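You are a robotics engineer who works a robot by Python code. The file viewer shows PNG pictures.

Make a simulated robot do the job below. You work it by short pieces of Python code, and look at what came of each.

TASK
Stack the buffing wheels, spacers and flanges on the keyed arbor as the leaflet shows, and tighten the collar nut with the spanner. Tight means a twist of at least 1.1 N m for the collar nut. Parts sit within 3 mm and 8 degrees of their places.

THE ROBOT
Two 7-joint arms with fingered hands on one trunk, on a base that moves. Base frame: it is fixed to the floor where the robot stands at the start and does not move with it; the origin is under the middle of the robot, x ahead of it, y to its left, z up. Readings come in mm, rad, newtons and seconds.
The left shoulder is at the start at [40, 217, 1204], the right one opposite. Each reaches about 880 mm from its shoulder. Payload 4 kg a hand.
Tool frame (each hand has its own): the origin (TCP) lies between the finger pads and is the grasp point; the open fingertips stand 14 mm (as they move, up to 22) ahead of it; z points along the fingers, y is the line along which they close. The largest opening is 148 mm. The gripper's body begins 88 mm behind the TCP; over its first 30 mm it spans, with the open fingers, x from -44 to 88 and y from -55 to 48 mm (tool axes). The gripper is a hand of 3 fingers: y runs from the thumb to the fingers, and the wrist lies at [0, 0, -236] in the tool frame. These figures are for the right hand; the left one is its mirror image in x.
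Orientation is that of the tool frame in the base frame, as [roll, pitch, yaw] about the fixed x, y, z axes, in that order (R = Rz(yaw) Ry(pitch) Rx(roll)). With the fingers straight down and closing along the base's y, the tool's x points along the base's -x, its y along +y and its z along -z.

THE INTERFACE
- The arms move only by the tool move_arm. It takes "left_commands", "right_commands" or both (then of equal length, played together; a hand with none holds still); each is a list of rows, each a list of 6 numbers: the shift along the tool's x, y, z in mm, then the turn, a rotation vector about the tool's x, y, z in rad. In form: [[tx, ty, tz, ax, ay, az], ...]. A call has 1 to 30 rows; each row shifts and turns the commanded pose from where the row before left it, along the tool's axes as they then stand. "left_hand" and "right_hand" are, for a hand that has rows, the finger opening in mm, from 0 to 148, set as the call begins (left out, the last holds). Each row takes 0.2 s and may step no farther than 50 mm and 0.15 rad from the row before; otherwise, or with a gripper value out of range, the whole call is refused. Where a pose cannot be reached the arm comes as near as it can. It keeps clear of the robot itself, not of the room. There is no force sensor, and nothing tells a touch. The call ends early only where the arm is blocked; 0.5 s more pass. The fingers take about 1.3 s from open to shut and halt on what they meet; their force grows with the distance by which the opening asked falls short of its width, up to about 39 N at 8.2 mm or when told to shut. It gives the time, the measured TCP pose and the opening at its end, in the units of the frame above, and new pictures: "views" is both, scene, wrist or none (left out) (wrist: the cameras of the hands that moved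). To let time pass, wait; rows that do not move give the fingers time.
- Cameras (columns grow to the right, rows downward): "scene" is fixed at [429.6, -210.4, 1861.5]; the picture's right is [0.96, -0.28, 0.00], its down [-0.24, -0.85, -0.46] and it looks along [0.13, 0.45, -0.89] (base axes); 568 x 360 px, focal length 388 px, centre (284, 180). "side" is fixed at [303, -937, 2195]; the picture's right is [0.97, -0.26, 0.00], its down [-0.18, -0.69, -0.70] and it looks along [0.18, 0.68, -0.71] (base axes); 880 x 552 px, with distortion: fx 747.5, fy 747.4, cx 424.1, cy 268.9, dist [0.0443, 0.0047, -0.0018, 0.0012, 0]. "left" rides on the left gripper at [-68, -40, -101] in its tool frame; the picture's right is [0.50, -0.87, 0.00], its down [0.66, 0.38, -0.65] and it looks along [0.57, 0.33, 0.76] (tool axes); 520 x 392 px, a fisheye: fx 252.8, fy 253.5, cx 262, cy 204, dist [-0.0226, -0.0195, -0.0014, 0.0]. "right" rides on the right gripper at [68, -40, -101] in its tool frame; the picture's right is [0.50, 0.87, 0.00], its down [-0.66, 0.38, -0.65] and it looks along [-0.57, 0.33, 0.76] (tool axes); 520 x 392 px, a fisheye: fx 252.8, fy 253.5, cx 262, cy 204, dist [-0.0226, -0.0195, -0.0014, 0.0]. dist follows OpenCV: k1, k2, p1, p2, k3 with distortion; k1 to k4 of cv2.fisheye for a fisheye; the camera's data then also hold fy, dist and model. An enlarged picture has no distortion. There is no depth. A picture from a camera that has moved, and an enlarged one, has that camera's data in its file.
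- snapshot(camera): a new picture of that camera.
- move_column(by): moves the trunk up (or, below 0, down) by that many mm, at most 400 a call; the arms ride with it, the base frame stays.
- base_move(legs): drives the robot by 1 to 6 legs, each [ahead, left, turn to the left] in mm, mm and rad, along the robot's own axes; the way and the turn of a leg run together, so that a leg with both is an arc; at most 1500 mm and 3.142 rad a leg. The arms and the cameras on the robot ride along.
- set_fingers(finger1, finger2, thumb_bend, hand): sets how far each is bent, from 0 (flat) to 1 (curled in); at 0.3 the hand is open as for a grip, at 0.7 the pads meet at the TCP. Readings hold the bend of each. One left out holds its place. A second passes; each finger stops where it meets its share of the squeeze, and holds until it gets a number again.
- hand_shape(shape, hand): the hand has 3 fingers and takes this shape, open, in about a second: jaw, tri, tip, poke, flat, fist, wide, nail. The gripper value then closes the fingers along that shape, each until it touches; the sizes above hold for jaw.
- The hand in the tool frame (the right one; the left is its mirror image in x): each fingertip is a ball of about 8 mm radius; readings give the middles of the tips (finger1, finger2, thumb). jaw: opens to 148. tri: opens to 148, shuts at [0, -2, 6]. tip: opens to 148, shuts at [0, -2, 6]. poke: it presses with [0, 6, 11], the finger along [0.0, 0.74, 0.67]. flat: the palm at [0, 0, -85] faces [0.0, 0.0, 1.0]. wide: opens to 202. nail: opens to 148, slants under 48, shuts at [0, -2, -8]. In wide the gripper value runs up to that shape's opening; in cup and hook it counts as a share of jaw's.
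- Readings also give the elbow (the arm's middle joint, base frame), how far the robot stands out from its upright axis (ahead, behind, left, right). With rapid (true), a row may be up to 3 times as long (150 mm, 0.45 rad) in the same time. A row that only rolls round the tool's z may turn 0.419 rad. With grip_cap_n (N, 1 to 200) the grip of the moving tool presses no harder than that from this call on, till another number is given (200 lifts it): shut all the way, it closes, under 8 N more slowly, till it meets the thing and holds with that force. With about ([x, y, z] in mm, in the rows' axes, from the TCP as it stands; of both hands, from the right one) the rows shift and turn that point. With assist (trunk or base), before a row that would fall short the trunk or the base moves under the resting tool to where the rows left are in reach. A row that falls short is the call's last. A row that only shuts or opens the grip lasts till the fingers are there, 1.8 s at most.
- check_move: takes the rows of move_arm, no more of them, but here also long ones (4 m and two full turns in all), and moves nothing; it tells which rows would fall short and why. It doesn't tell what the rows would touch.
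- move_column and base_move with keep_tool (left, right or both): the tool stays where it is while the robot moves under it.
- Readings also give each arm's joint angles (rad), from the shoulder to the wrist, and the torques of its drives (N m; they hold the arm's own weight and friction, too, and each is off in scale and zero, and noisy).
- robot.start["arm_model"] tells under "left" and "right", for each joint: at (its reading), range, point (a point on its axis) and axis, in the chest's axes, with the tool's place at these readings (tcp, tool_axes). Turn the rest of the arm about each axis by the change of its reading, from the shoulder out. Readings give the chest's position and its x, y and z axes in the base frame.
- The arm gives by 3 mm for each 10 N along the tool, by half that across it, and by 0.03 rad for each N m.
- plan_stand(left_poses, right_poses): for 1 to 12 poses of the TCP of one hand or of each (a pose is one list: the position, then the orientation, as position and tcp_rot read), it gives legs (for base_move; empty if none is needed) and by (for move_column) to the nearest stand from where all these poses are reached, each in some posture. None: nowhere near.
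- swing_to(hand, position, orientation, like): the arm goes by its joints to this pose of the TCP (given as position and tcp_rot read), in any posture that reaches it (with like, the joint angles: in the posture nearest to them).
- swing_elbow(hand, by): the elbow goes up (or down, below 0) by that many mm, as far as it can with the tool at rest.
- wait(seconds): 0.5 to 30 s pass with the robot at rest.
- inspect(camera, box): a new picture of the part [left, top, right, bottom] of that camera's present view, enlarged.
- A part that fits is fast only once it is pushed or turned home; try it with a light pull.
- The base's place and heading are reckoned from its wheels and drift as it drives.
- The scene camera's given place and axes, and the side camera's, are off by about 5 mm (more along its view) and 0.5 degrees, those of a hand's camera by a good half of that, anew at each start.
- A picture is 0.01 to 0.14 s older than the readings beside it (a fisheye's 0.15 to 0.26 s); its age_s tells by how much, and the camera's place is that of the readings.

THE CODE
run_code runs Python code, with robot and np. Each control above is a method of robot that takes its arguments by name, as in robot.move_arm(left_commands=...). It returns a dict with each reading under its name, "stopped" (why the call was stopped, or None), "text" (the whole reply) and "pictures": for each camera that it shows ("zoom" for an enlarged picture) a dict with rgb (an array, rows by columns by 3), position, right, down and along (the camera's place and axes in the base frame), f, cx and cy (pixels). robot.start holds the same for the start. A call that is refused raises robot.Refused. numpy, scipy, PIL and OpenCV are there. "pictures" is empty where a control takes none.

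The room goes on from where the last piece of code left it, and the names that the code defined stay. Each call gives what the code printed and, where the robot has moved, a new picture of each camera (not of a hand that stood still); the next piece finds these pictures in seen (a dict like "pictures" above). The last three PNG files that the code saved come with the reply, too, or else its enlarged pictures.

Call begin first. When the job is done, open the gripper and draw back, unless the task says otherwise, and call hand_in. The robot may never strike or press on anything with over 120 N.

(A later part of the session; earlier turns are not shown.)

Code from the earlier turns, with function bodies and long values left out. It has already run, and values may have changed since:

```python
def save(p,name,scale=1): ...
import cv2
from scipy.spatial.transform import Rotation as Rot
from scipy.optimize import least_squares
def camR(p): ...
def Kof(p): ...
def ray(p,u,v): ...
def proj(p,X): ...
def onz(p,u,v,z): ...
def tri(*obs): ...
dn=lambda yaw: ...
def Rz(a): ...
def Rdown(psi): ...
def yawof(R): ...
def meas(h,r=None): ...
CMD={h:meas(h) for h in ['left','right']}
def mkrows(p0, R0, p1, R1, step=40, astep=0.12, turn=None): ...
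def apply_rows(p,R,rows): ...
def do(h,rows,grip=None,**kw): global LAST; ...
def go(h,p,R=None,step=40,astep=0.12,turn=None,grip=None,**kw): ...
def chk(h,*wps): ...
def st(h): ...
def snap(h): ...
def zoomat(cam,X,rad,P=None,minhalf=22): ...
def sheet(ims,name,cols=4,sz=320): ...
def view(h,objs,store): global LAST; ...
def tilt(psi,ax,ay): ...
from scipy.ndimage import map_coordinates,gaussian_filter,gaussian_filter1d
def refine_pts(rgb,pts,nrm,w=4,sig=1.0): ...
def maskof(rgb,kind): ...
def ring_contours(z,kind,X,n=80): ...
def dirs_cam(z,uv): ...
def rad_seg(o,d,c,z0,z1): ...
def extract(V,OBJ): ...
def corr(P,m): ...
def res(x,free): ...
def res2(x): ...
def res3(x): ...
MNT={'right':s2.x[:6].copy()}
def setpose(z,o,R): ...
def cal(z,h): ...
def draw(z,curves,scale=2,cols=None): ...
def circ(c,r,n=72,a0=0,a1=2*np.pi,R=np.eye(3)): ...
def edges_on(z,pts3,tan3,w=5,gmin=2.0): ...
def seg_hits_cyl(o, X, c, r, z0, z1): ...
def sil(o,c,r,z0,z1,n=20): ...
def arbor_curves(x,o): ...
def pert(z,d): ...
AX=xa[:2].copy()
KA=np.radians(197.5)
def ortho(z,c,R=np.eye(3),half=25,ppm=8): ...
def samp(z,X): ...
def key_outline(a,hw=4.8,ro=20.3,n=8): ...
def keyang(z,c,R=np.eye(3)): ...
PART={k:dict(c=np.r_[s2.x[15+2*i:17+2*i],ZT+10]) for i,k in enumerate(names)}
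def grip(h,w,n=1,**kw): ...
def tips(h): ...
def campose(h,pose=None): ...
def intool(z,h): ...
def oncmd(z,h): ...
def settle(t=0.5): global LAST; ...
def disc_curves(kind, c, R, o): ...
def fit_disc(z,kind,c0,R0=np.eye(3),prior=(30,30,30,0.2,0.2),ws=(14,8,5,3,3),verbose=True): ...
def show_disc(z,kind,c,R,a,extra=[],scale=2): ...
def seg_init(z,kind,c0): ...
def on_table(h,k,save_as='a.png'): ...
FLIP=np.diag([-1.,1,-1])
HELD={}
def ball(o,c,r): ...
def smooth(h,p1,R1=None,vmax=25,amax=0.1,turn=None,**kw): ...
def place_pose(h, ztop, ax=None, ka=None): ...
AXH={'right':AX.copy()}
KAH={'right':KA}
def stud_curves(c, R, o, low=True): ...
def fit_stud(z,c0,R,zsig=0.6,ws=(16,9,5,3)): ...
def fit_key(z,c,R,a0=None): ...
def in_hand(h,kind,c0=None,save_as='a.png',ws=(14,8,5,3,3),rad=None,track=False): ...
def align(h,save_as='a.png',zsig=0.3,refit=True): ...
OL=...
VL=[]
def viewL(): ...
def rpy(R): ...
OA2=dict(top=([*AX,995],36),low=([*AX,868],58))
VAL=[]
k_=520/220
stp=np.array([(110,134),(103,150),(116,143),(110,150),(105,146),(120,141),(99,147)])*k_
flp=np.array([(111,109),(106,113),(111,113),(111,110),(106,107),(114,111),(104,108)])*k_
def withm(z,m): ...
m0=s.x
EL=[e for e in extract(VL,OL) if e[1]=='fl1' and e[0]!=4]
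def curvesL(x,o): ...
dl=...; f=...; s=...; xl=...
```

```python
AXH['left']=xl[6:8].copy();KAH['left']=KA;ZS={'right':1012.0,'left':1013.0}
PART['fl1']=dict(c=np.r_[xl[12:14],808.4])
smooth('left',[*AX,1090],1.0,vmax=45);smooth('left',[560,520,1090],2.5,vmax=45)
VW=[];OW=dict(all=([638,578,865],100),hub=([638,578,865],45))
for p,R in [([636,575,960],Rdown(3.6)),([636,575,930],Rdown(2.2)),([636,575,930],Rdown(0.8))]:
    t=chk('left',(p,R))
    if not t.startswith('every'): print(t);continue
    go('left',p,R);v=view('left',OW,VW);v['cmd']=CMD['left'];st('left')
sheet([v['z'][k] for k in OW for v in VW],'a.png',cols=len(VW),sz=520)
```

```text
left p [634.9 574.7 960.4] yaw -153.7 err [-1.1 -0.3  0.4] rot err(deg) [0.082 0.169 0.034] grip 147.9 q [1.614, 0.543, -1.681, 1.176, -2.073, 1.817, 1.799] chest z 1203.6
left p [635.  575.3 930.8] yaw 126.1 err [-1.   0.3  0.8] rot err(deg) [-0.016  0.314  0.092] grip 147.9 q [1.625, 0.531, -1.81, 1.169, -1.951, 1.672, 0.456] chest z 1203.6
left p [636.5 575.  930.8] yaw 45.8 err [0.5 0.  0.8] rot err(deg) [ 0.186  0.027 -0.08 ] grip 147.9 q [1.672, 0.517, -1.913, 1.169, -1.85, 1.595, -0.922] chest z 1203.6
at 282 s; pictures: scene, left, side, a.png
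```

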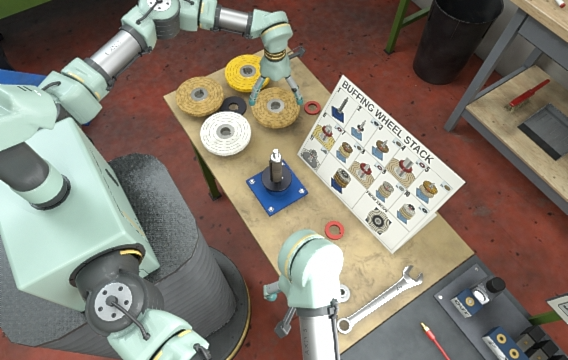

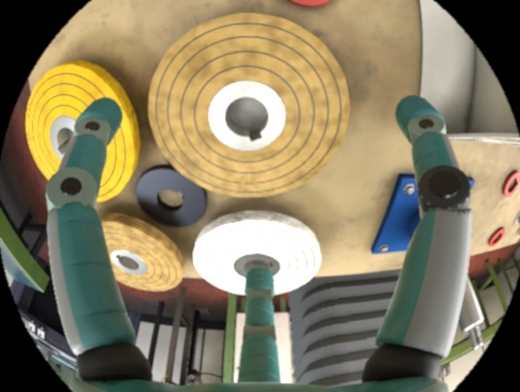

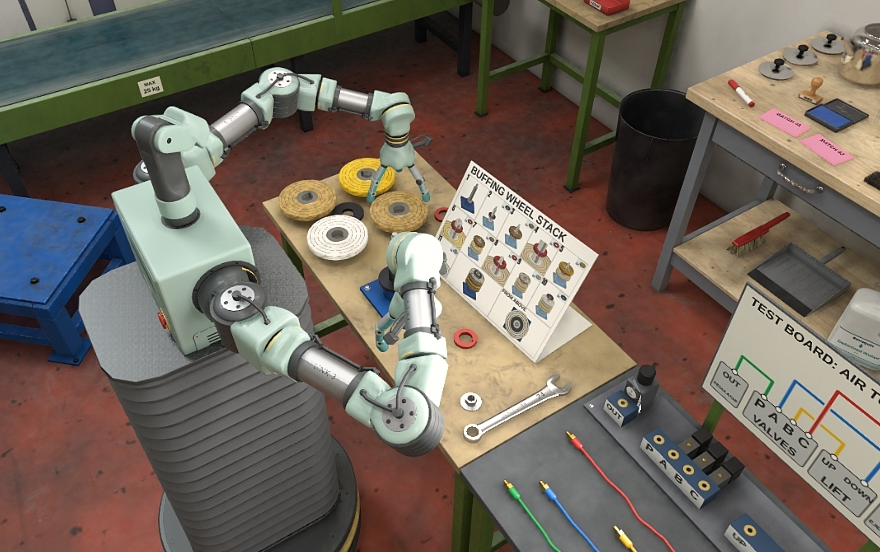

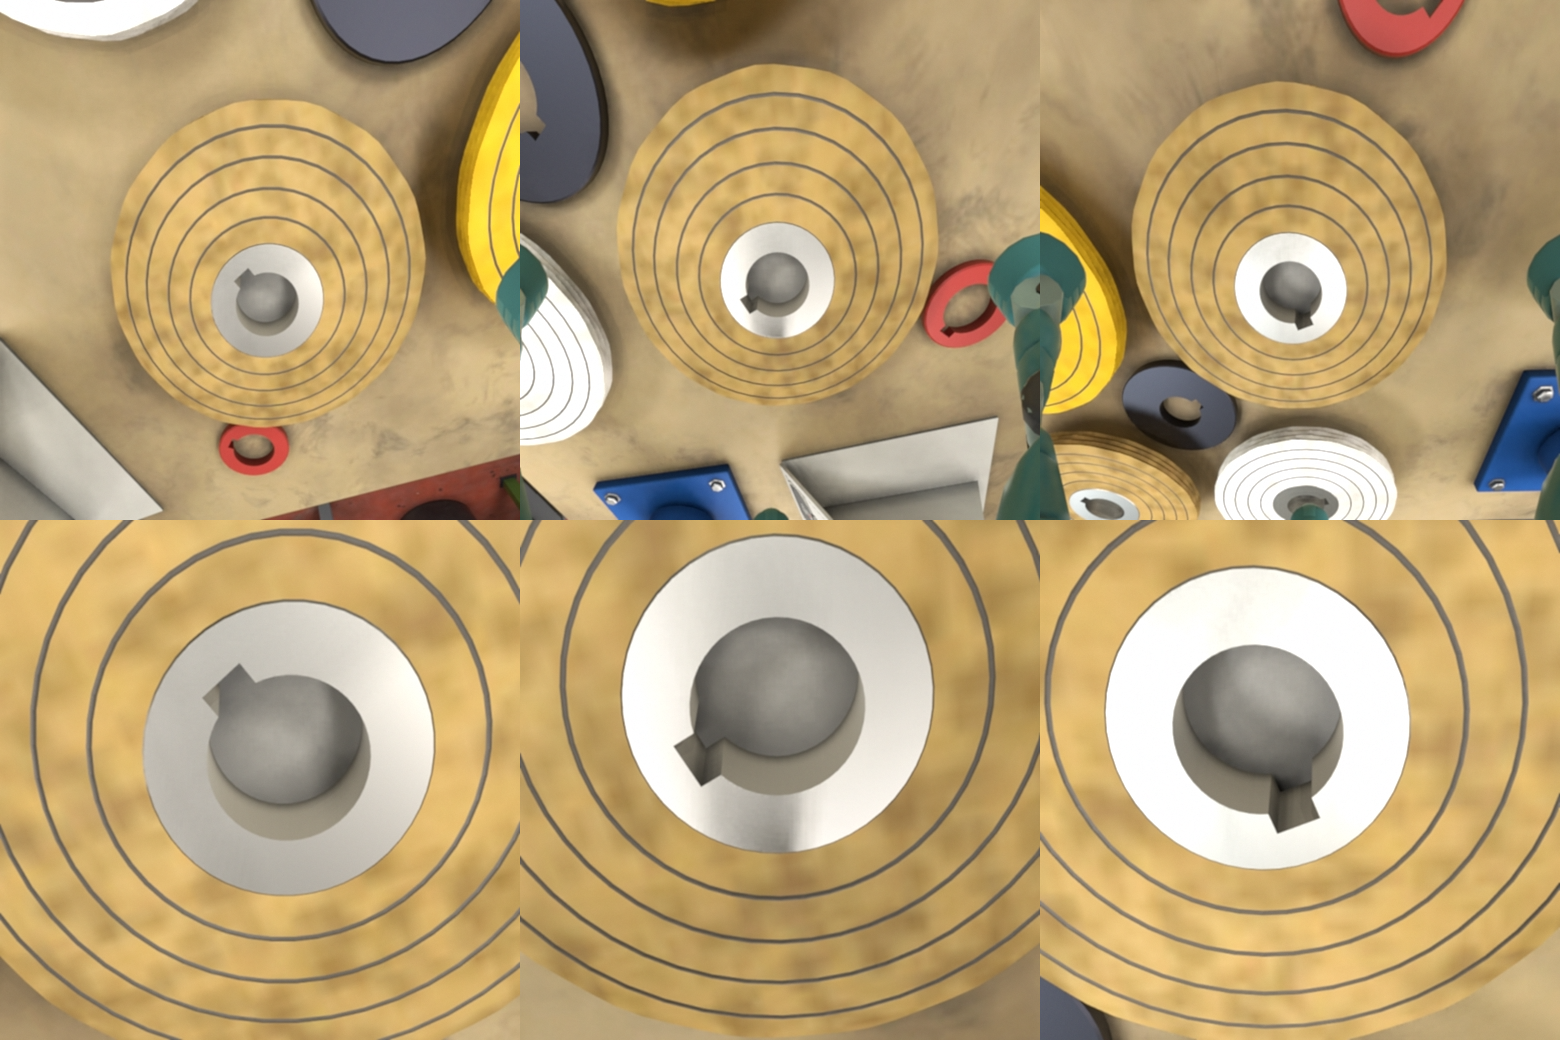

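```python
Hs=[cal(v['z']['hub'],'left') for v in VW]
c,e=tri((Hs[0],289,760-520),(Hs[1],777-520,710-520),(Hs[2],1258-1040,732-520));print(c,e)
x=np.r_[c,16.43,29,20];dw=np.zeros((3,6))
def cw(x,o):
    c=x[:3];a=np.arctan2(o[1]-c[1],o[0]-c[0]);return [circ(c,x[3],60),circ(c,x[4],60),circ(c-[0,0,x[5]],x[3],14,a+np.pi-.7,a+np.pi+.7)]
for w in (16,10,6,4,3):
    obs=[]
    for vi,z0 in enumerate(Hs):
        z=pert(z0,dw[vi]);cur=cw(x,z['position']);P=np.vstack(cur);Tn=np.vstack([np.gradient(c,axis=0) for c in cur])
        obs.append((vi,z0,*edges_on(z,P,Tn/np.linalg.norm(Tn,axis=1)[:,None],w=w)))
    def f(y):
        out=[];d=y[6:].reshape(-1,6)
        for vi,z0,p,n,ok in obs:
            z=pert(z0,d[vi]);r=((proj(z,np.vstack(cw(y[:6],z['position'])))-p)*n).sum(1)[ok]/(w/5);out.append(np.sign(r)*np.sqrt(np.log1p(r*r))/2)
        return np.r_[np.concatenate(out),d[:,:3].ravel()/0.5,d[:,3:].ravel()/1.5]
    s=least_squares(f,np.r_[x,dw.ravel()],x_scale='jac');x=s.x[:6];dw=s.x[6:].reshape(-1,6);print(x)
xw=x.copy()
import matplotlib;matplotlib.use('Agg');import matplotlib.pyplot as plt
fig,ax=plt.subplots(figsize=(12,4))
rr=np.arange(14,82,0.1)
for vi,v in enumerate(VW):
    z=pert(cal(v['z']['all'],'left'),dw[vi]);pr=np.array([np.median(samp(z,circ(xw[:3],r,90)),0) for r in rr]);ax.plot(rr,pr[:,0]);ax.plot(rr,pr[:,0]-pr[:,2],':')
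    from scipy.signal import find_peaks
    print(rr[find_peaks(-pr[:,0],prominence=20)[0]])
ax.grid();ax.set_xticks(range(14,82,2));fig.savefig('a.png')
sheet([draw(pert(z,dw[i]),cw(xw,z['position']),1) for i,z in enumerate(Hs)],'b.png',3,400)
```

```text
[639.006 585.993 843.036] [0.3, 0.6, 0.4]
[638.965 585.924 843.756  16.429  28.981  17.946]
[638.959 585.93  843.785  16.435  28.977  17.91 ]
[638.958 585.949 843.825  16.425  28.967  17.848]
[638.948 585.966 843.879  16.421  28.954  17.787]
[638.939 585.977 843.93   16.418  28.943  17.775]
Traceback (most recent call last):
  File "code39", line 19, in <module>
    import matplotlib;matplotlib.use('Agg');import matplotlib.pyplot as plt
    ^^^^^^^^^^^^^^^^^
ModuleNotFoundError: No module named 'matplotlib'
at 282 s; pictures: none, as the robot has not moved
```

```python
from scipy.signal import find_peaks
rr=np.arange(14,82,0.1)
for vi,v in enumerate(VW):
    z=pert(cal(v['z']['all'],'left'),dw[vi]);pr=np.array([np.median(samp(z,circ(xw[:3],r,90)),0) for r in rr])
    g=np.gradient(pr[:,0]-pr[:,2]);print(rr[find_peaks(-pr[:,0],prominence=15)[0]],rr[rr>70][g[rr>70].argmin()])
ims=[draw(pert(z,dw[i]),cw(xw,z['position']),1) for i,z in enumerate(Hs)]+[ortho(pert(cal(v['z']['all'],'left'),dw[i]),xw[:3],half=85,ppm=3) for i,v in enumerate(VW)]
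sheet(ims,'b.png',3,500)
```

```text
[39.9 50.8 61.8 71.8] 71.4999999999998
[39.9 50.9 61.8 71.8] 70.7999999999998
[39.9 50.8 61.8 71.8] 71.39999999999979
at 282 s; pictures: b.png
```

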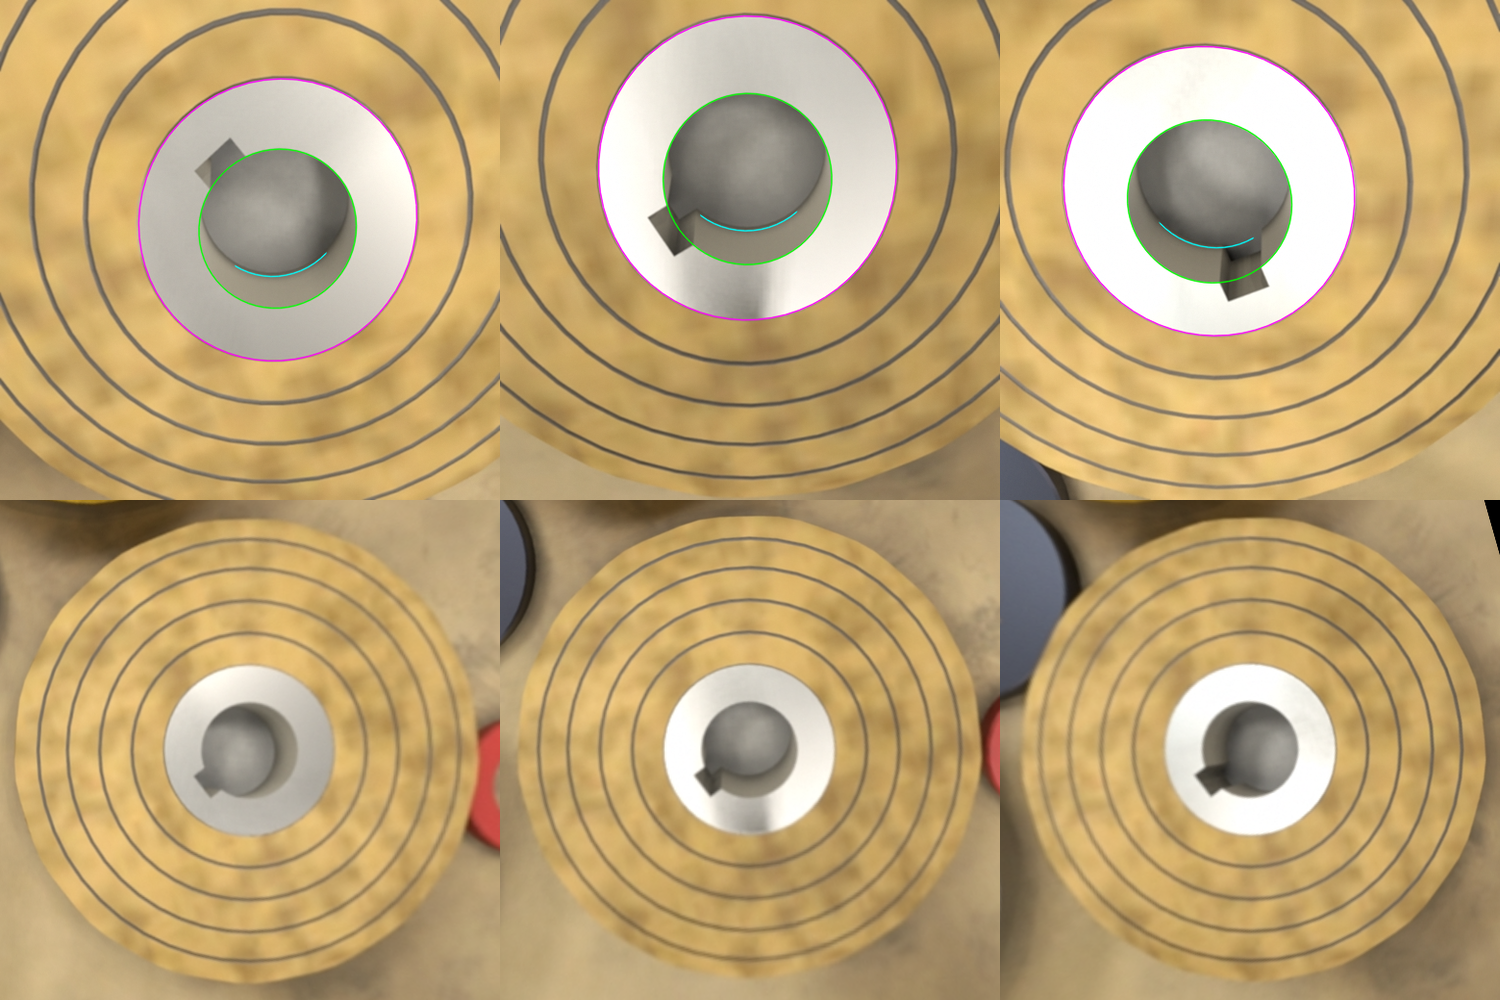

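```python
def ridge_on(z,pts3,tan3,w=5):
    uv=proj(z,pts3);t=proj(z,pts3+0.05*tan3)-uv;t/=np.linalg.norm(t,axis=1)[:,None]+1e-12;n=np.c_[t[:,1],-t[:,0]]
    im=gaussian_filter(z['rgb'][...,:2].astype(float).mean(-1),1.0);s=np.arange(-w-4,w+4.01,0.25)
    Q=uv[:,None,:]+s[None,:,None]*n[:,None,:];pr=map_coordinates(im,[Q[...,1],Q[...,0]],order=1,mode='nearest')
    g=(np.minimum(pr[:,:-32],pr[:,32:])-pr[:,16:-16]);g=gaussian_filter1d(g,2,axis=1);i=g.argmax(1);k=np.arange(len(i))
    ok=(i>0)&(i<g.shape[1]-1)&(g[k,i]>8);p=uv+s[16:-16][i][:,None]*n;H,W=im.shape
    ok&=(p[:,0]>6)&(p[:,0]<W-7)&(p[:,1]>6)&(p[:,1]<H-7);return p,n,ok
def WHEELCURVES(c,R,o,a): return [circ(c,16.43,60,R=R),circ(c,28.95,60,R=R)]+[circ(c,r,50,R=R) for r in (39.9,50.85,61.8,71.8)]
def fit_disc(z,kind,c0,R0=np.eye(3),prior=(30,30,30,0.2,0.2),ws=(14,8,5,3,3),verbose=True,nobore=False):
    x=np.zeros(5);o=z['position'];c0=np.array(c0,float)
    def pose(x): return c0+x[:3],R0@Rot.from_rotvec([x[3],x[4],0]).as_matrix()
    for w in ws:
        cur=disc_curves(kind,*pose(x),o);P=np.vstack(cur);Tn=np.vstack([np.gradient(c,axis=0) for c in cur]);Tn/=np.linalg.norm(Tn,axis=1)[:,None]
        p,n,ok=edges_on(z,P,Tn,w=w)
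        if kind=='wheel':
            p2,n2,ok2=ridge_on(z,P[120:],Tn[120:],w=w);p[120:]=p2;ok[120:]=ok2
        if nobore: ok[:60]=False
        c1,R1=pose(x);L=(P-c1)@R1
        def f(x):
            c,R=pose(x);r=((proj(z,L@R.T+c)-p)*n).sum(1)[ok]/(w/6)
            return np.r_[np.sign(r)*np.sqrt(np.log1p(r*r))/2,x/np.array(prior)]
        s=least_squares(f,x,x_scale=[1,1,1,.02,.02]);x=s.x
    c,R=pose(x);r=((proj(z,L@R.T+c)-p)*n).sum(1)[ok]
    if verbose: print(' fit',c,'tilt',np.degrees(x[3:]),'inl %d/%d med %.2f'%((abs(r)<1).sum(),len(P),np.median(abs(r))))
    return c,R
def wheel_init(z,c0,half=45):
    # centre by the symmetry of the rings in a rectified picture
    ppm=3;im=ortho(z,c0,half=half+75,ppm=ppm)[...,:2].astype(np.float32).mean(-1);d=cv2.GaussianBlur(im,(0,0),3)-cv2.GaussianBlur(im,(0,0),1);d=np.clip(d,-8,8)
    T=np.zeros((150*ppm,150*ppm),np.float32)
    for r in (39.9,50.85,61.8,71.8): cv2.circle(T,(75*ppm*16-8,75*ppm*16-8),int(r*ppm*16),1,2,cv2.LINE_AA,4)
    T=cv2.GaussianBlur(T,(0,0),1.5);M=cv2.matchTemplate(d,T,cv2.TM_CCORR);j,i=np.unravel_index(M.argmax(),M.shape)
    return np.array(c0)+[i/ppm-half,half-j/ppm,0]
ims=[]
for k,vi,c0 in [('white',2,[462,528,844]),('yel',5,[584,752,844]),('brL',0,[402,700,844])]:
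    z=cal(VL[vi]['z'][k],'left');c=wheel_init(z,c0);c,R=fit_disc(z,'wheel',c,prior=(10,10,5,.01,.01),ws=(6,4,3));a,sc=fit_key(z,c,R)
    PART[k]=dict(c=c,ka=a);print(k,c,np.degrees(a),sc);ims.append(show_disc(z,'wheel',c,R,a,scale=1))
z=cal(VW[2]['z']['all'],'left');c,R=fit_disc(z,'wheel',xw[:3],prior=(10,10,5,.01,.01),ws=(6,4,3));a,sc=fit_key(Hs[2],c,R);PART['brR']=dict(c=c,ka=a);print(c,np.degrees(a))
ims.append(show_disc(z,'wheel',c,R,a,scale=1));sheet(ims,'a.png',2,520)
z=cal(VL[2]['z']['fl1'],'left');c,R=fit_disc(z,'black',PART['fl1']['c'],prior=(10,10,2,.01,.01),ws=(10,6,3));a,sc=fit_key(z,c,R);PART['fl1'].update(ka=a);print('fl1',c,np.degrees(a))
go('left',[639,586,930],np.radians(123))
LAST=robot.hand_shape(shape='wide',hand='left')
for w in (202,185,170,160,150,185):
    grip('left',w,2);settle();T=np.array(LAST['left_fingertips']);print(w,LAST['left_grip_width'],np.hypot(T[:,0],T[:,1]),T[:,2])
```

```text
fit [457.718 529.61  843.862] tilt [ 0.148 -0.116] inl 304/320 med 0.22
white [457.718 529.61  843.862] 306.4541035991754 0.7938501943707267
 fit [584.486 759.146 845.06 ] tilt [ 0.133 -0.037] inl 291/320 med 0.18
yel [584.486 759.146 845.06 ] 132.1272583046873 0.9339053863755181
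 fit [405.247 700.712 842.885] tilt [ 0.02  -0.219] inl 294/320 med 0.23
brL [405.247 700.712 842.885] 57.95669431534411 0.9452215178269956
 fit [639.506 586.096 843.902] tilt [ 0.158 -0.348] inl 316/320 med 0.24
[639.506 586.096 843.902] 217.37680825429663
 fit [505.205 648.621 808.914] tilt [-0.119 -0.025] inl 112/140 med 0.19
fl1 [505.205 648.621 808.914] 314.4235251161925
202 201.6 [109.982 110.652 109.101] [-12.  -11.9 -14.3]
185 184.9 [99.083 99.219 99.8  ] [-5.6 -6.  -6.6]
170 170.5 [92.469 91.587 93.1  ] [-1.1 -0.8 -1.9]
160 158.0 [87.213 87.222 87.8  ] [2.7 3.  2. ]
150 146.6 [81.792 81.988 83.1  ] [4.6 4.7 5.1]
185 185.3 [ 99.848 100.408 102.   ] [-5.9 -6.  -7.1]
at 296 s; pictures: scene, left, side, a.png
```

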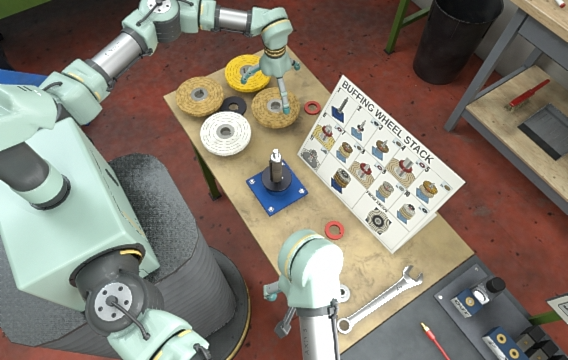

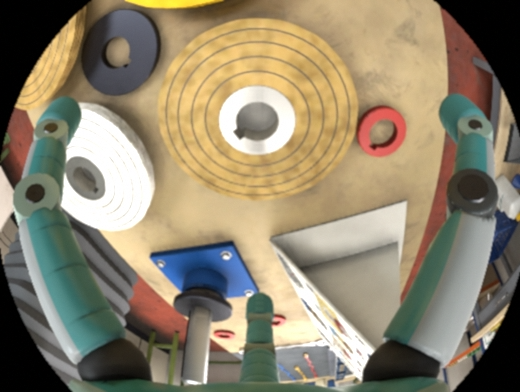

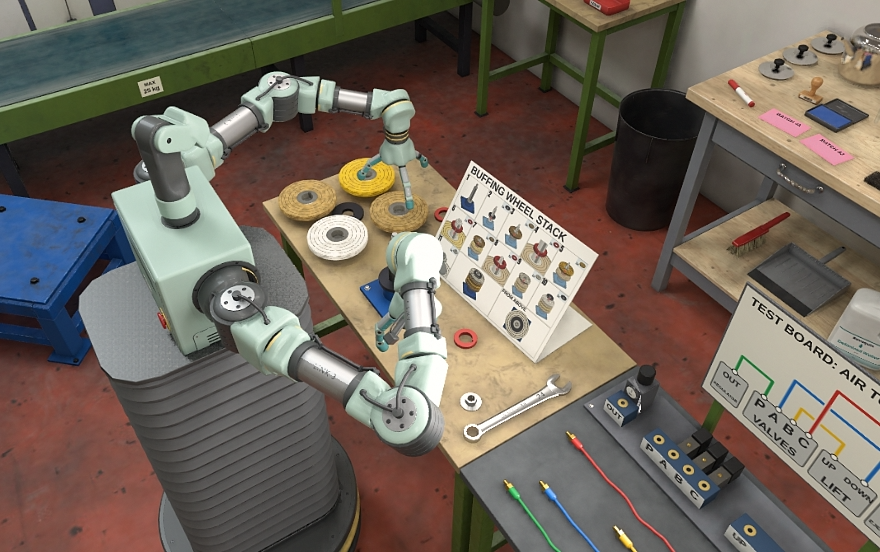

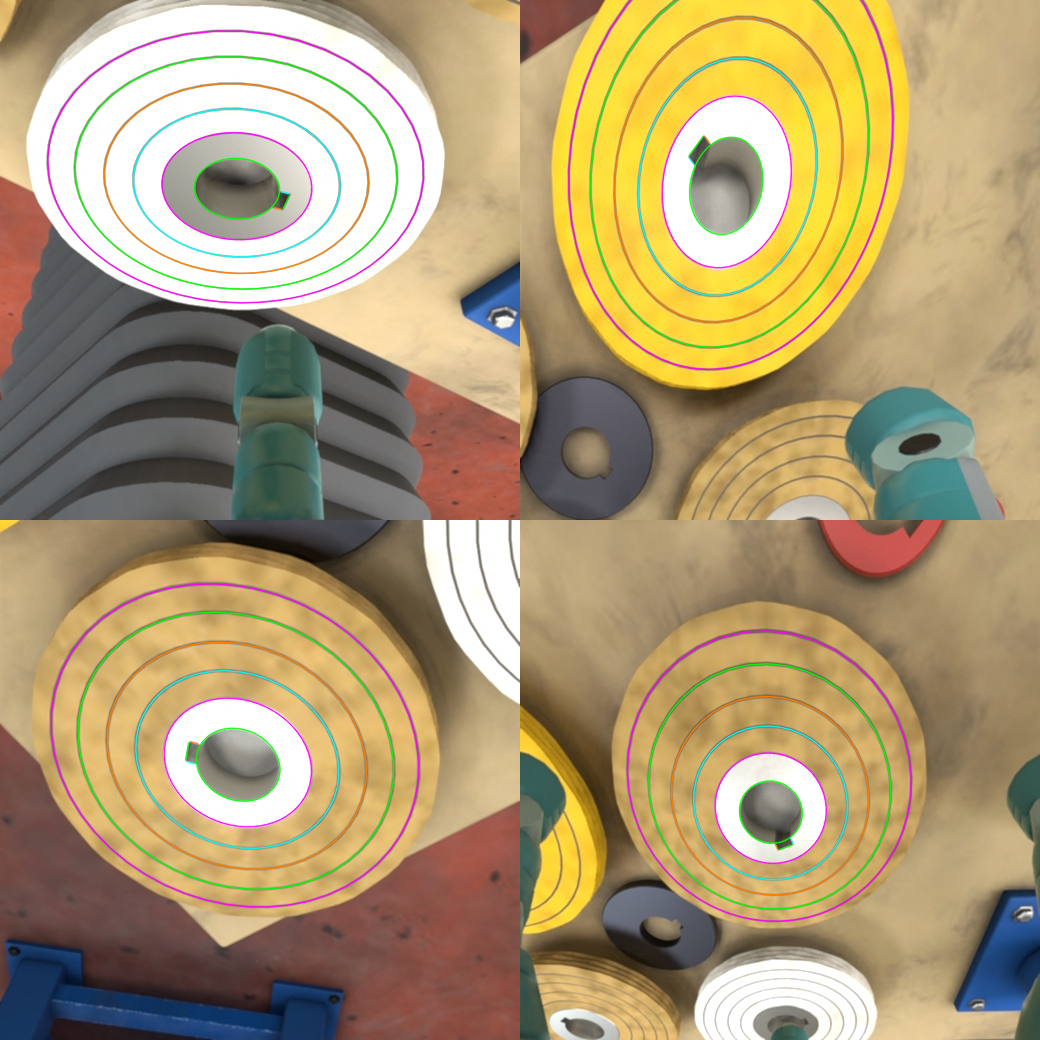

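```python
def wheel_look(h,k,save_as='a.png'):
    c=PART[k]['c'];z=oncmd(zoomat(h,c,92),h);c=wheel_init(z,c,35)
    c,R=fit_disc(z,'wheel',c,prior=(10,10,4,.02,.02),ws=(7,4,3))
    z2=oncmd(zoomat(h,c,34),h);c2,R2=fit_disc(z2,'wheel',c,R,prior=(2,2,.3,.002,.002),ws=(7,4,3),verbose=False);a,sc=fit_key(z2,c2,R2)
    print(k,'moved',c-PART[k]['c'],'key %.1f (was %.1f) score %.2f'%(np.degrees(a),np.degrees(PART[k].get('ka',0)),sc))
    PART[k].update(c=c,ka=a)
    if save_as: save(show_disc(z,'wheel',c,R,a),save_as,0.75)
    return c,a
def wheel_hand(h,c0,save_as='a.png',track=False,nobore=False):
    P=intool(snap(h),h);z=intool(zoomat(h,c0,80,P),h)
    c,R=fit_disc(z,'wheel',c0,FLIP,prior=(5,5,5,.1,.1),ws=(9,6,4,3),nobore=nobore)
    z2=intool(zoomat(h,c,34,P),h);c2,R2=fit_disc(z2,'wheel',c,R,prior=(2,2,.3,.002,.002),ws=(7,4,3),verbose=False,nobore=nobore);a,sc=fit_key(z2,c2,R2,HELD[h]['a'] if track else None)
    HELD[h]=dict(c=c,R=R@Rz(a),kind='wheel',a=a);print(' key in hand %.1f score %.2f'%(np.degrees(a),sc),'hub',c2)
    if save_as: save(show_disc(z,'wheel',c,R,a),save_as,0.75)
def tipinfo(h):
    T=np.array(LAST[h+'_fingertips']);print(' grip',LAST[h+'_grip_width'],'r',np.hypot(T[:,0],T[:,1]),'z',T[:,2],'tcp',LAST[h+'_position'])
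def approach_wheel(k,psi):
    c=PART[k]['c'];smooth('left',[c[0],c[1],c[2]+20],psi,vmax=30);settle()
    c,a=wheel_look('left',k)
    smooth('left',[c[0],c[1],c[2]+14],vmax=20);settle();c0=c.copy();c,a=wheel_look('left',k)
    assert np.linalg.norm(c-c0)<3
    smooth('left',[c[0],c[1],c[2]-9],vmax=10);settle();st('left')
    c0=c.copy();c,a=wheel_look('left',k);assert np.linalg.norm(c-c0)<3
def close_wheel():
    for w in (164,152):
        grip('left',w,3);settle();tipinfo('left')
    wheel_hand('left',[0,0,-9],'b.png')
    smooth('left',CMD['left'][0]+[0,0,6],vmax=3);settle();tipinfo('left');st('left');wheel_hand('left',HELD['left']['c'],'c.png')
approach_wheel('brR',np.radians(123));close_wheel()
```

```text
fit [637.957 585.778 843.161] tilt [ 0.4   -0.082] inl 313/320 med 0.25
brR moved [-1.549 -0.318 -0.742] key 231.1 (was 217.4) score 0.69
 fit [637.463 585.296 843.05 ] tilt [ 0.402 -0.061] inl 309/320 med 0.25
brR moved [-0.495 -0.482 -0.111] key 240.6 (was 231.1) score 0.72
left p [637.9 584.7 834.9] yaw 122.9 err [ 0.437 -0.596  0.85 ] rot err(deg) [-0.05   0.077 -0.067] grip 185.3 q [1.447, 0.49, -1.806, 1.033, -1.95, 1.497, 0.396] chest z 1203.6
 fit [638.01  585.384 843.324] tilt [ 0.407 -0.014] inl 296/320 med 0.26
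brR moved [0.547 0.088 0.275] key 92.7 (was 240.6) score 0.73
 grip 162.7 r [88.548 90.77  87.7  ] z [1.1 1.8 1.8] tcp [638.2, 584.8, 835.1]
 grip 146.1 r [84.223 84.551 84.1  ] z [2.5 3.1 3.7] tcp [638.2, 584.8, 835.2]
 fit [ 0.19  -0.141 -8.775] tilt [-0.037 -0.265] inl 301/320 med 0.25
 key in hand 161.2 score 0.74 hub [ 0.221 -0.197 -9.058]
 grip 158.9 r [88.488 87.222 86.801] z [1.7 2.7 3.4] tcp [638.0, 585.6, 838.4]
left p [638.  585.6 838.4] yaw 122.8 err [ 0.537  0.304 -1.65 ] rot err(deg) [ 0.095  0.17  -0.181] grip 158.9 q [1.457, 0.496, -1.808, 1.045, -1.95, 1.506, 0.4] chest z 1202.5
 fit [ 0.167 -0.35  -7.45 ] tilt [-0.134 -0.128] inl 307/320 med 0.26
 key in hand 1.6 score 0.85 hub [ 0.252 -0.353 -7.605]
at 308 s; pictures: scene, left, side, a.png, b.png, c.png
```

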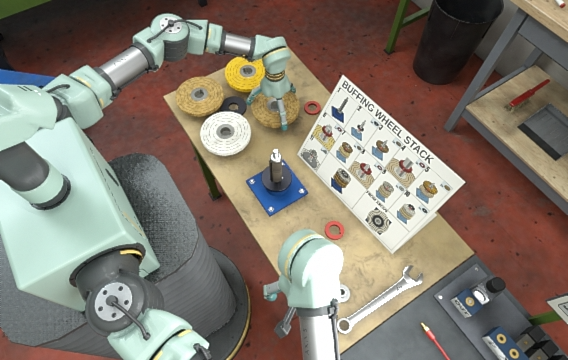

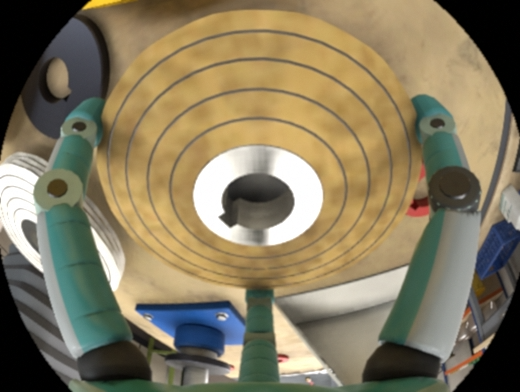

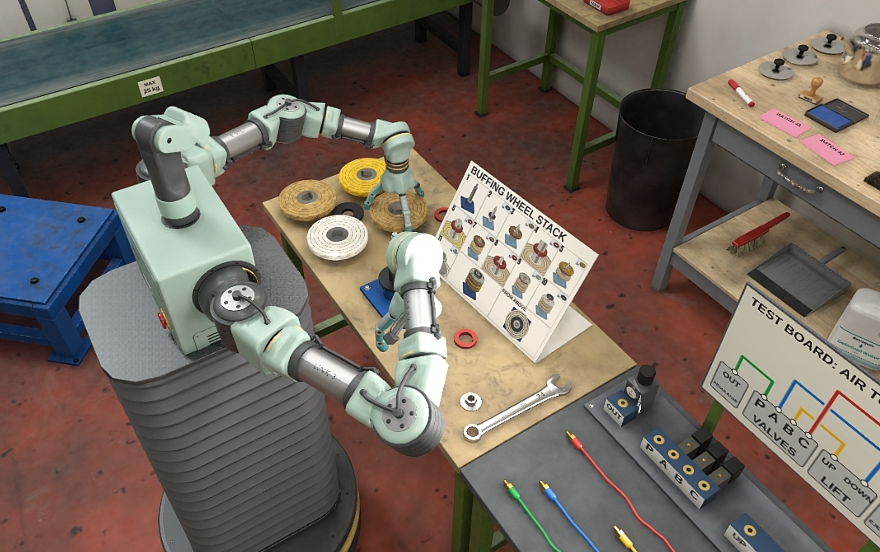

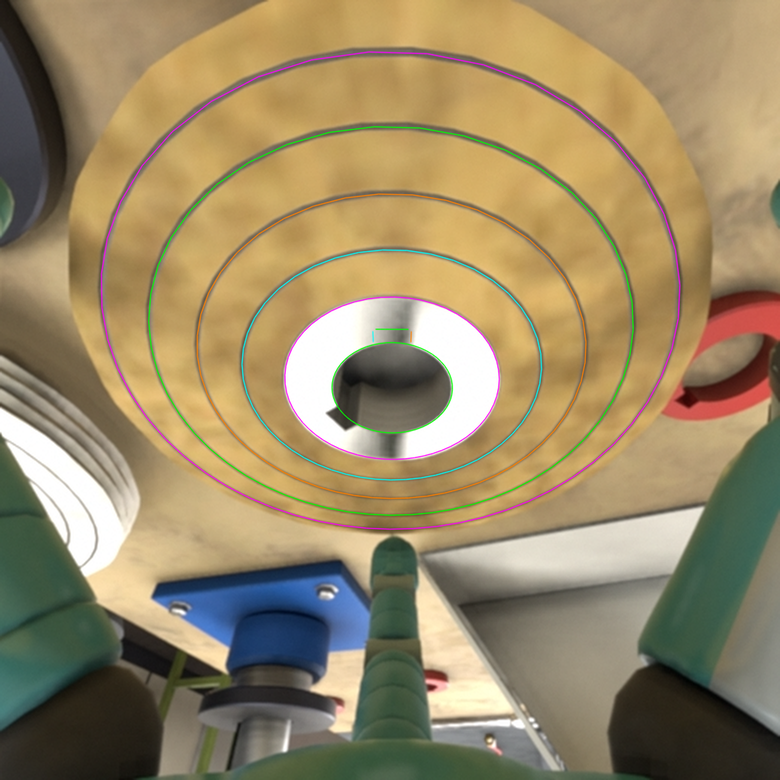

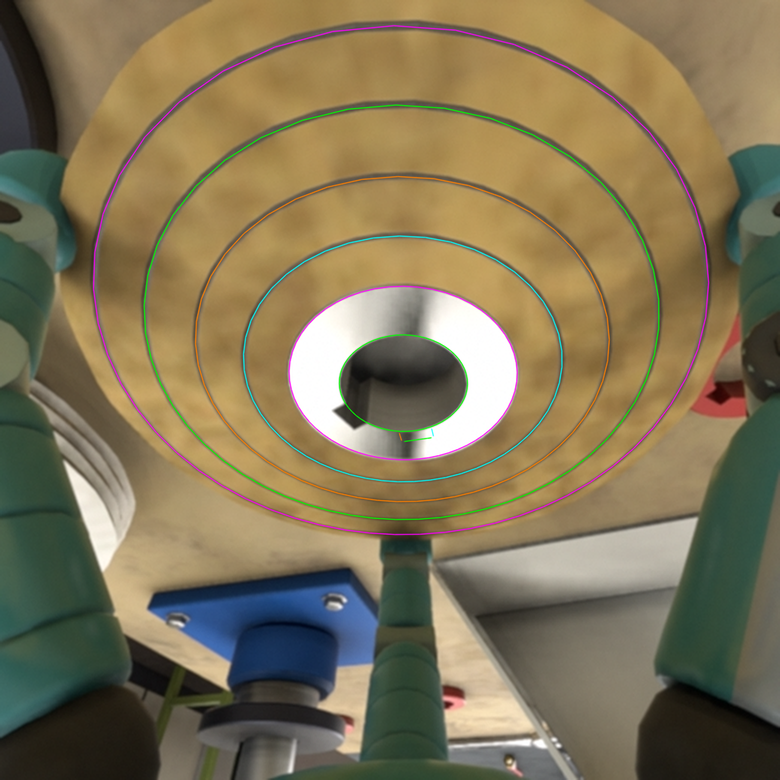

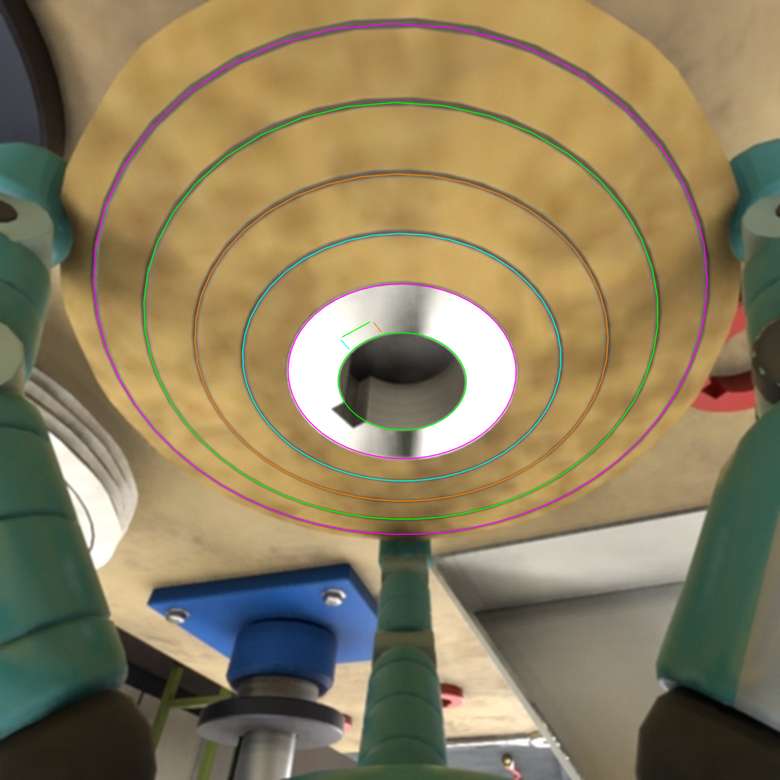

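```python
def keyang(z,c,R=np.eye(3)):
    th=np.radians(np.arange(0,360,0.5));u=np.c_[np.cos(th),np.sin(th),0*th]
    a=np.mean([samp(z,np.array(c)+r*u@R.T) for r in (17.8,18.4,19.0)],0);b=np.mean([samp(z,np.array(c)+r*u@R.T) for r in (21.8,22.4)],0)
    d=np.linalg.norm(a-b,axis=1);cap=max(20,0.5*np.percentile(d,96));d=np.minimum(d,cap)
    w=np.radians(14.5);dd=np.abs((th+np.pi)%(2*np.pi)-np.pi);ker=(dd<w)*1.;ker-=0.7*(dd<w*1.6)*(ker==0)
    sc=np.real(np.fft.ifft(np.fft.fft(d)*np.fft.fft(ker)));return th[sc.argmax()],sc.max()/(cap*58)
smooth('left',CMD['left'][0]+[0,0,5],vmax=3);settle(1);tipinfo('left');wheel_hand('left',HELD['left']['c'],'a.png')
settle(3);tipinfo('left');wheel_hand('left',HELD['left']['c'],'a.png');st('left')
P=intool(snap('left'),'left');z=intool(zoomat('left',HELD['left']['c'],34,P),'left');H=HELD['left']
save(show_disc(z,'wheel',H['c'],H['R'],0),'b.png',0.75)
```

```text
grip 159.3 r [86.353 86.429 86.   ] z [2.6 3.4 2.8] tcp [637.4, 585.3, 845.1]
 fit [ 0.001 -0.361 -6.481] tilt [-0.415  0.013] inl 297/320 med 0.26
 key in hand 95.9 score 0.90 hub [ 0.078 -0.395 -6.644]
 grip 154.9 r [86.353 85.263 85.4  ] z [2.6 3.2 4.2] tcp [637.4, 585.4, 845.1]
 fit [ 0.024  0.155 -4.925] tilt [-0.436  0.352] inl 296/320 med 0.25
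 key in hand 96.4 score 0.90 hub [ 0.109  0.107 -5.205]
left p [637.4 585.4 845.1] yaw 122.8 err [-0.063  0.104  0.05 ] rot err(deg) [ 0.095  0.17  -0.181] grip 154.9 q [1.47, 0.499, -1.808, 1.052, -1.95, 1.515, 0.398] chest z 1202.5
at 313 s; pictures: scene, left, side, a.png, b.png
```

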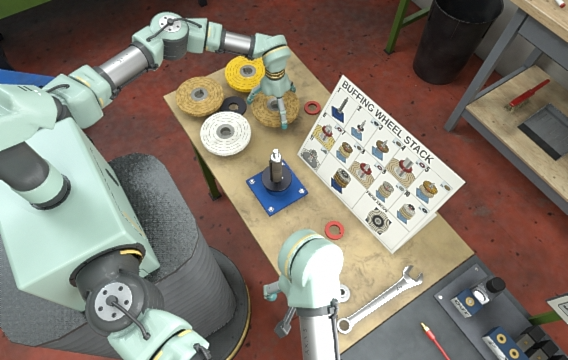

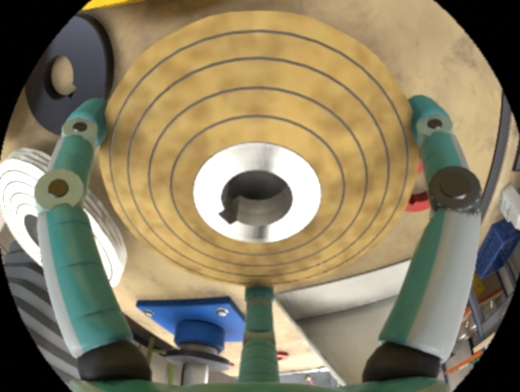

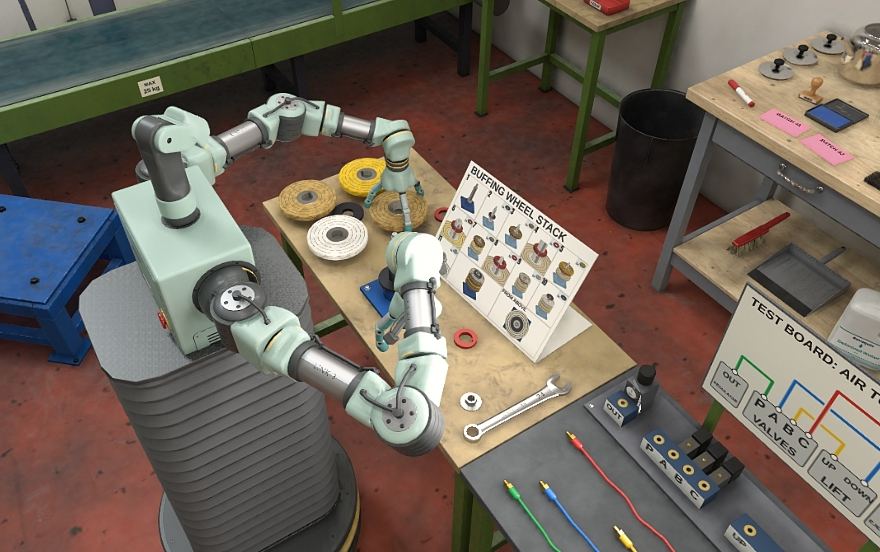

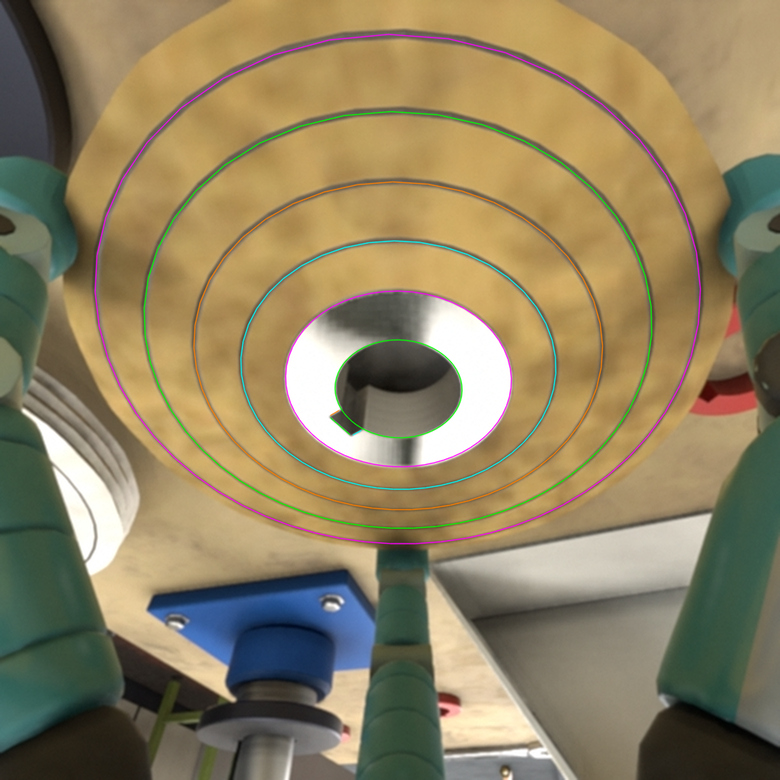

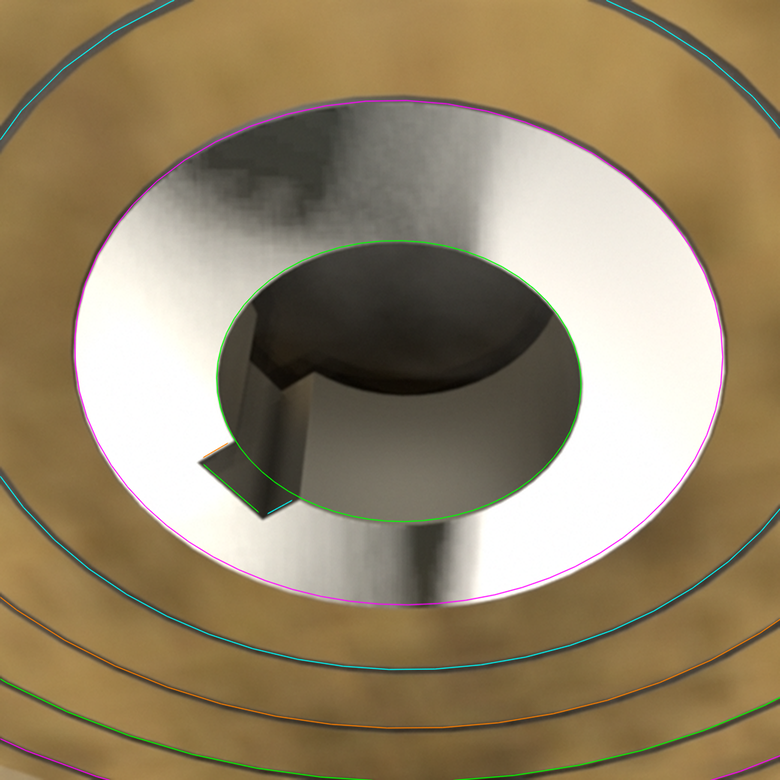

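```python
smooth('left',CMD['left'][0]+[0,0,-6.5],vmax=3);grip('left',185,3);settle()
c,a=wheel_look('left','brR',None)
smooth('left',[c[0],c[1],c[2]-21],vmax=6);settle();st('left')
grip('left',164,3);settle();tipinfo('left')
grip('left',154,3,grip_cap_n=18)
for i in range(3): settle();tipinfo('left')
wheel_hand('left',[0,0,-21],'b.png')
smooth('left',CMD['left'][0]+[0,0,9],vmax=3)
for i in range(3):
    settle(2);tipinfo('left');wheel_hand('left',HELD['left']['c'],'c.png')
```

```text
fit [637.68  584.993 842.58 ] tilt [0.341 0.019] inl 300/320 med 0.24
brR moved [-0.329 -0.391 -0.744] key 219.4 (was 92.7) score 0.87
left p [636.8 585.3 822.6] yaw 122.8 err [-0.88   0.307  1.02 ] rot err(deg) [ 0.095  0.17  -0.181] grip 184.5 q [1.426, 0.482, -1.805, 1.014, -1.95, 1.477, 0.396] chest z 1202.5
 grip 169.9 r [89.888 90.819 91.101] z [-0.2  0.5  0.7] tcp [638.6, 585.1, 823.4]
 grip 169.9 r [89.888 90.819 91.101] z [-0.2  0.5  0.7] tcp [638.7, 585.1, 823.4]
 grip 169.9 r [89.888 90.819 91.101] z [-0.2  0.5  0.7] tcp [638.7, 585.1, 823.4]
 grip 169.9 r [89.888 90.819 91.101] z [-0.2  0.5  0.7] tcp [638.7, 585.1, 823.4]
 fit [ -0.042  -1.018 -20.26 ] tilt [-0.192 -0.345] inl 287/320 med 0.26
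 key in hand 96.6 score 0.89 hub [  0.043  -1.066 -20.51 ]
 grip 162.3 r [84.84  85.573 87.2  ] z [3.3 3.3 2. ] tcp [637.6, 585.6, 832.0]
 fit [  0.313  -2.015 -14.181] tilt [1.46  1.636] inl 169/320 med 0.45
 key in hand 94.1 score 0.90 hub [  0.517  -2.019 -13.528]
 grip 149.3 r [84.358 84.941 87.2  ] z [2.4 2.9 2. ] tcp [637.4, 585.4, 831.9]
 fit [  0.301  -1.782 -12.28 ] tilt [-0.294 -0.296] inl 299/320 med 0.23
 key in hand 97.1 score 0.86 hub [  0.407  -1.81  -12.505]
 grip 160.4 r [87.817 87.079 87.8  ] z [2.6 1.7 2.1] tcp [637.6, 585.4, 832.3]
 fit [  0.295  -1.431 -12.175] tilt [-0.157 -0.385] inl 290/320 med 0.26
 key in hand 97.3 score 0.88 hub [  0.415  -1.442 -12.375]
at 330 s; pictures: scene, left, side, b.png, c.png
```

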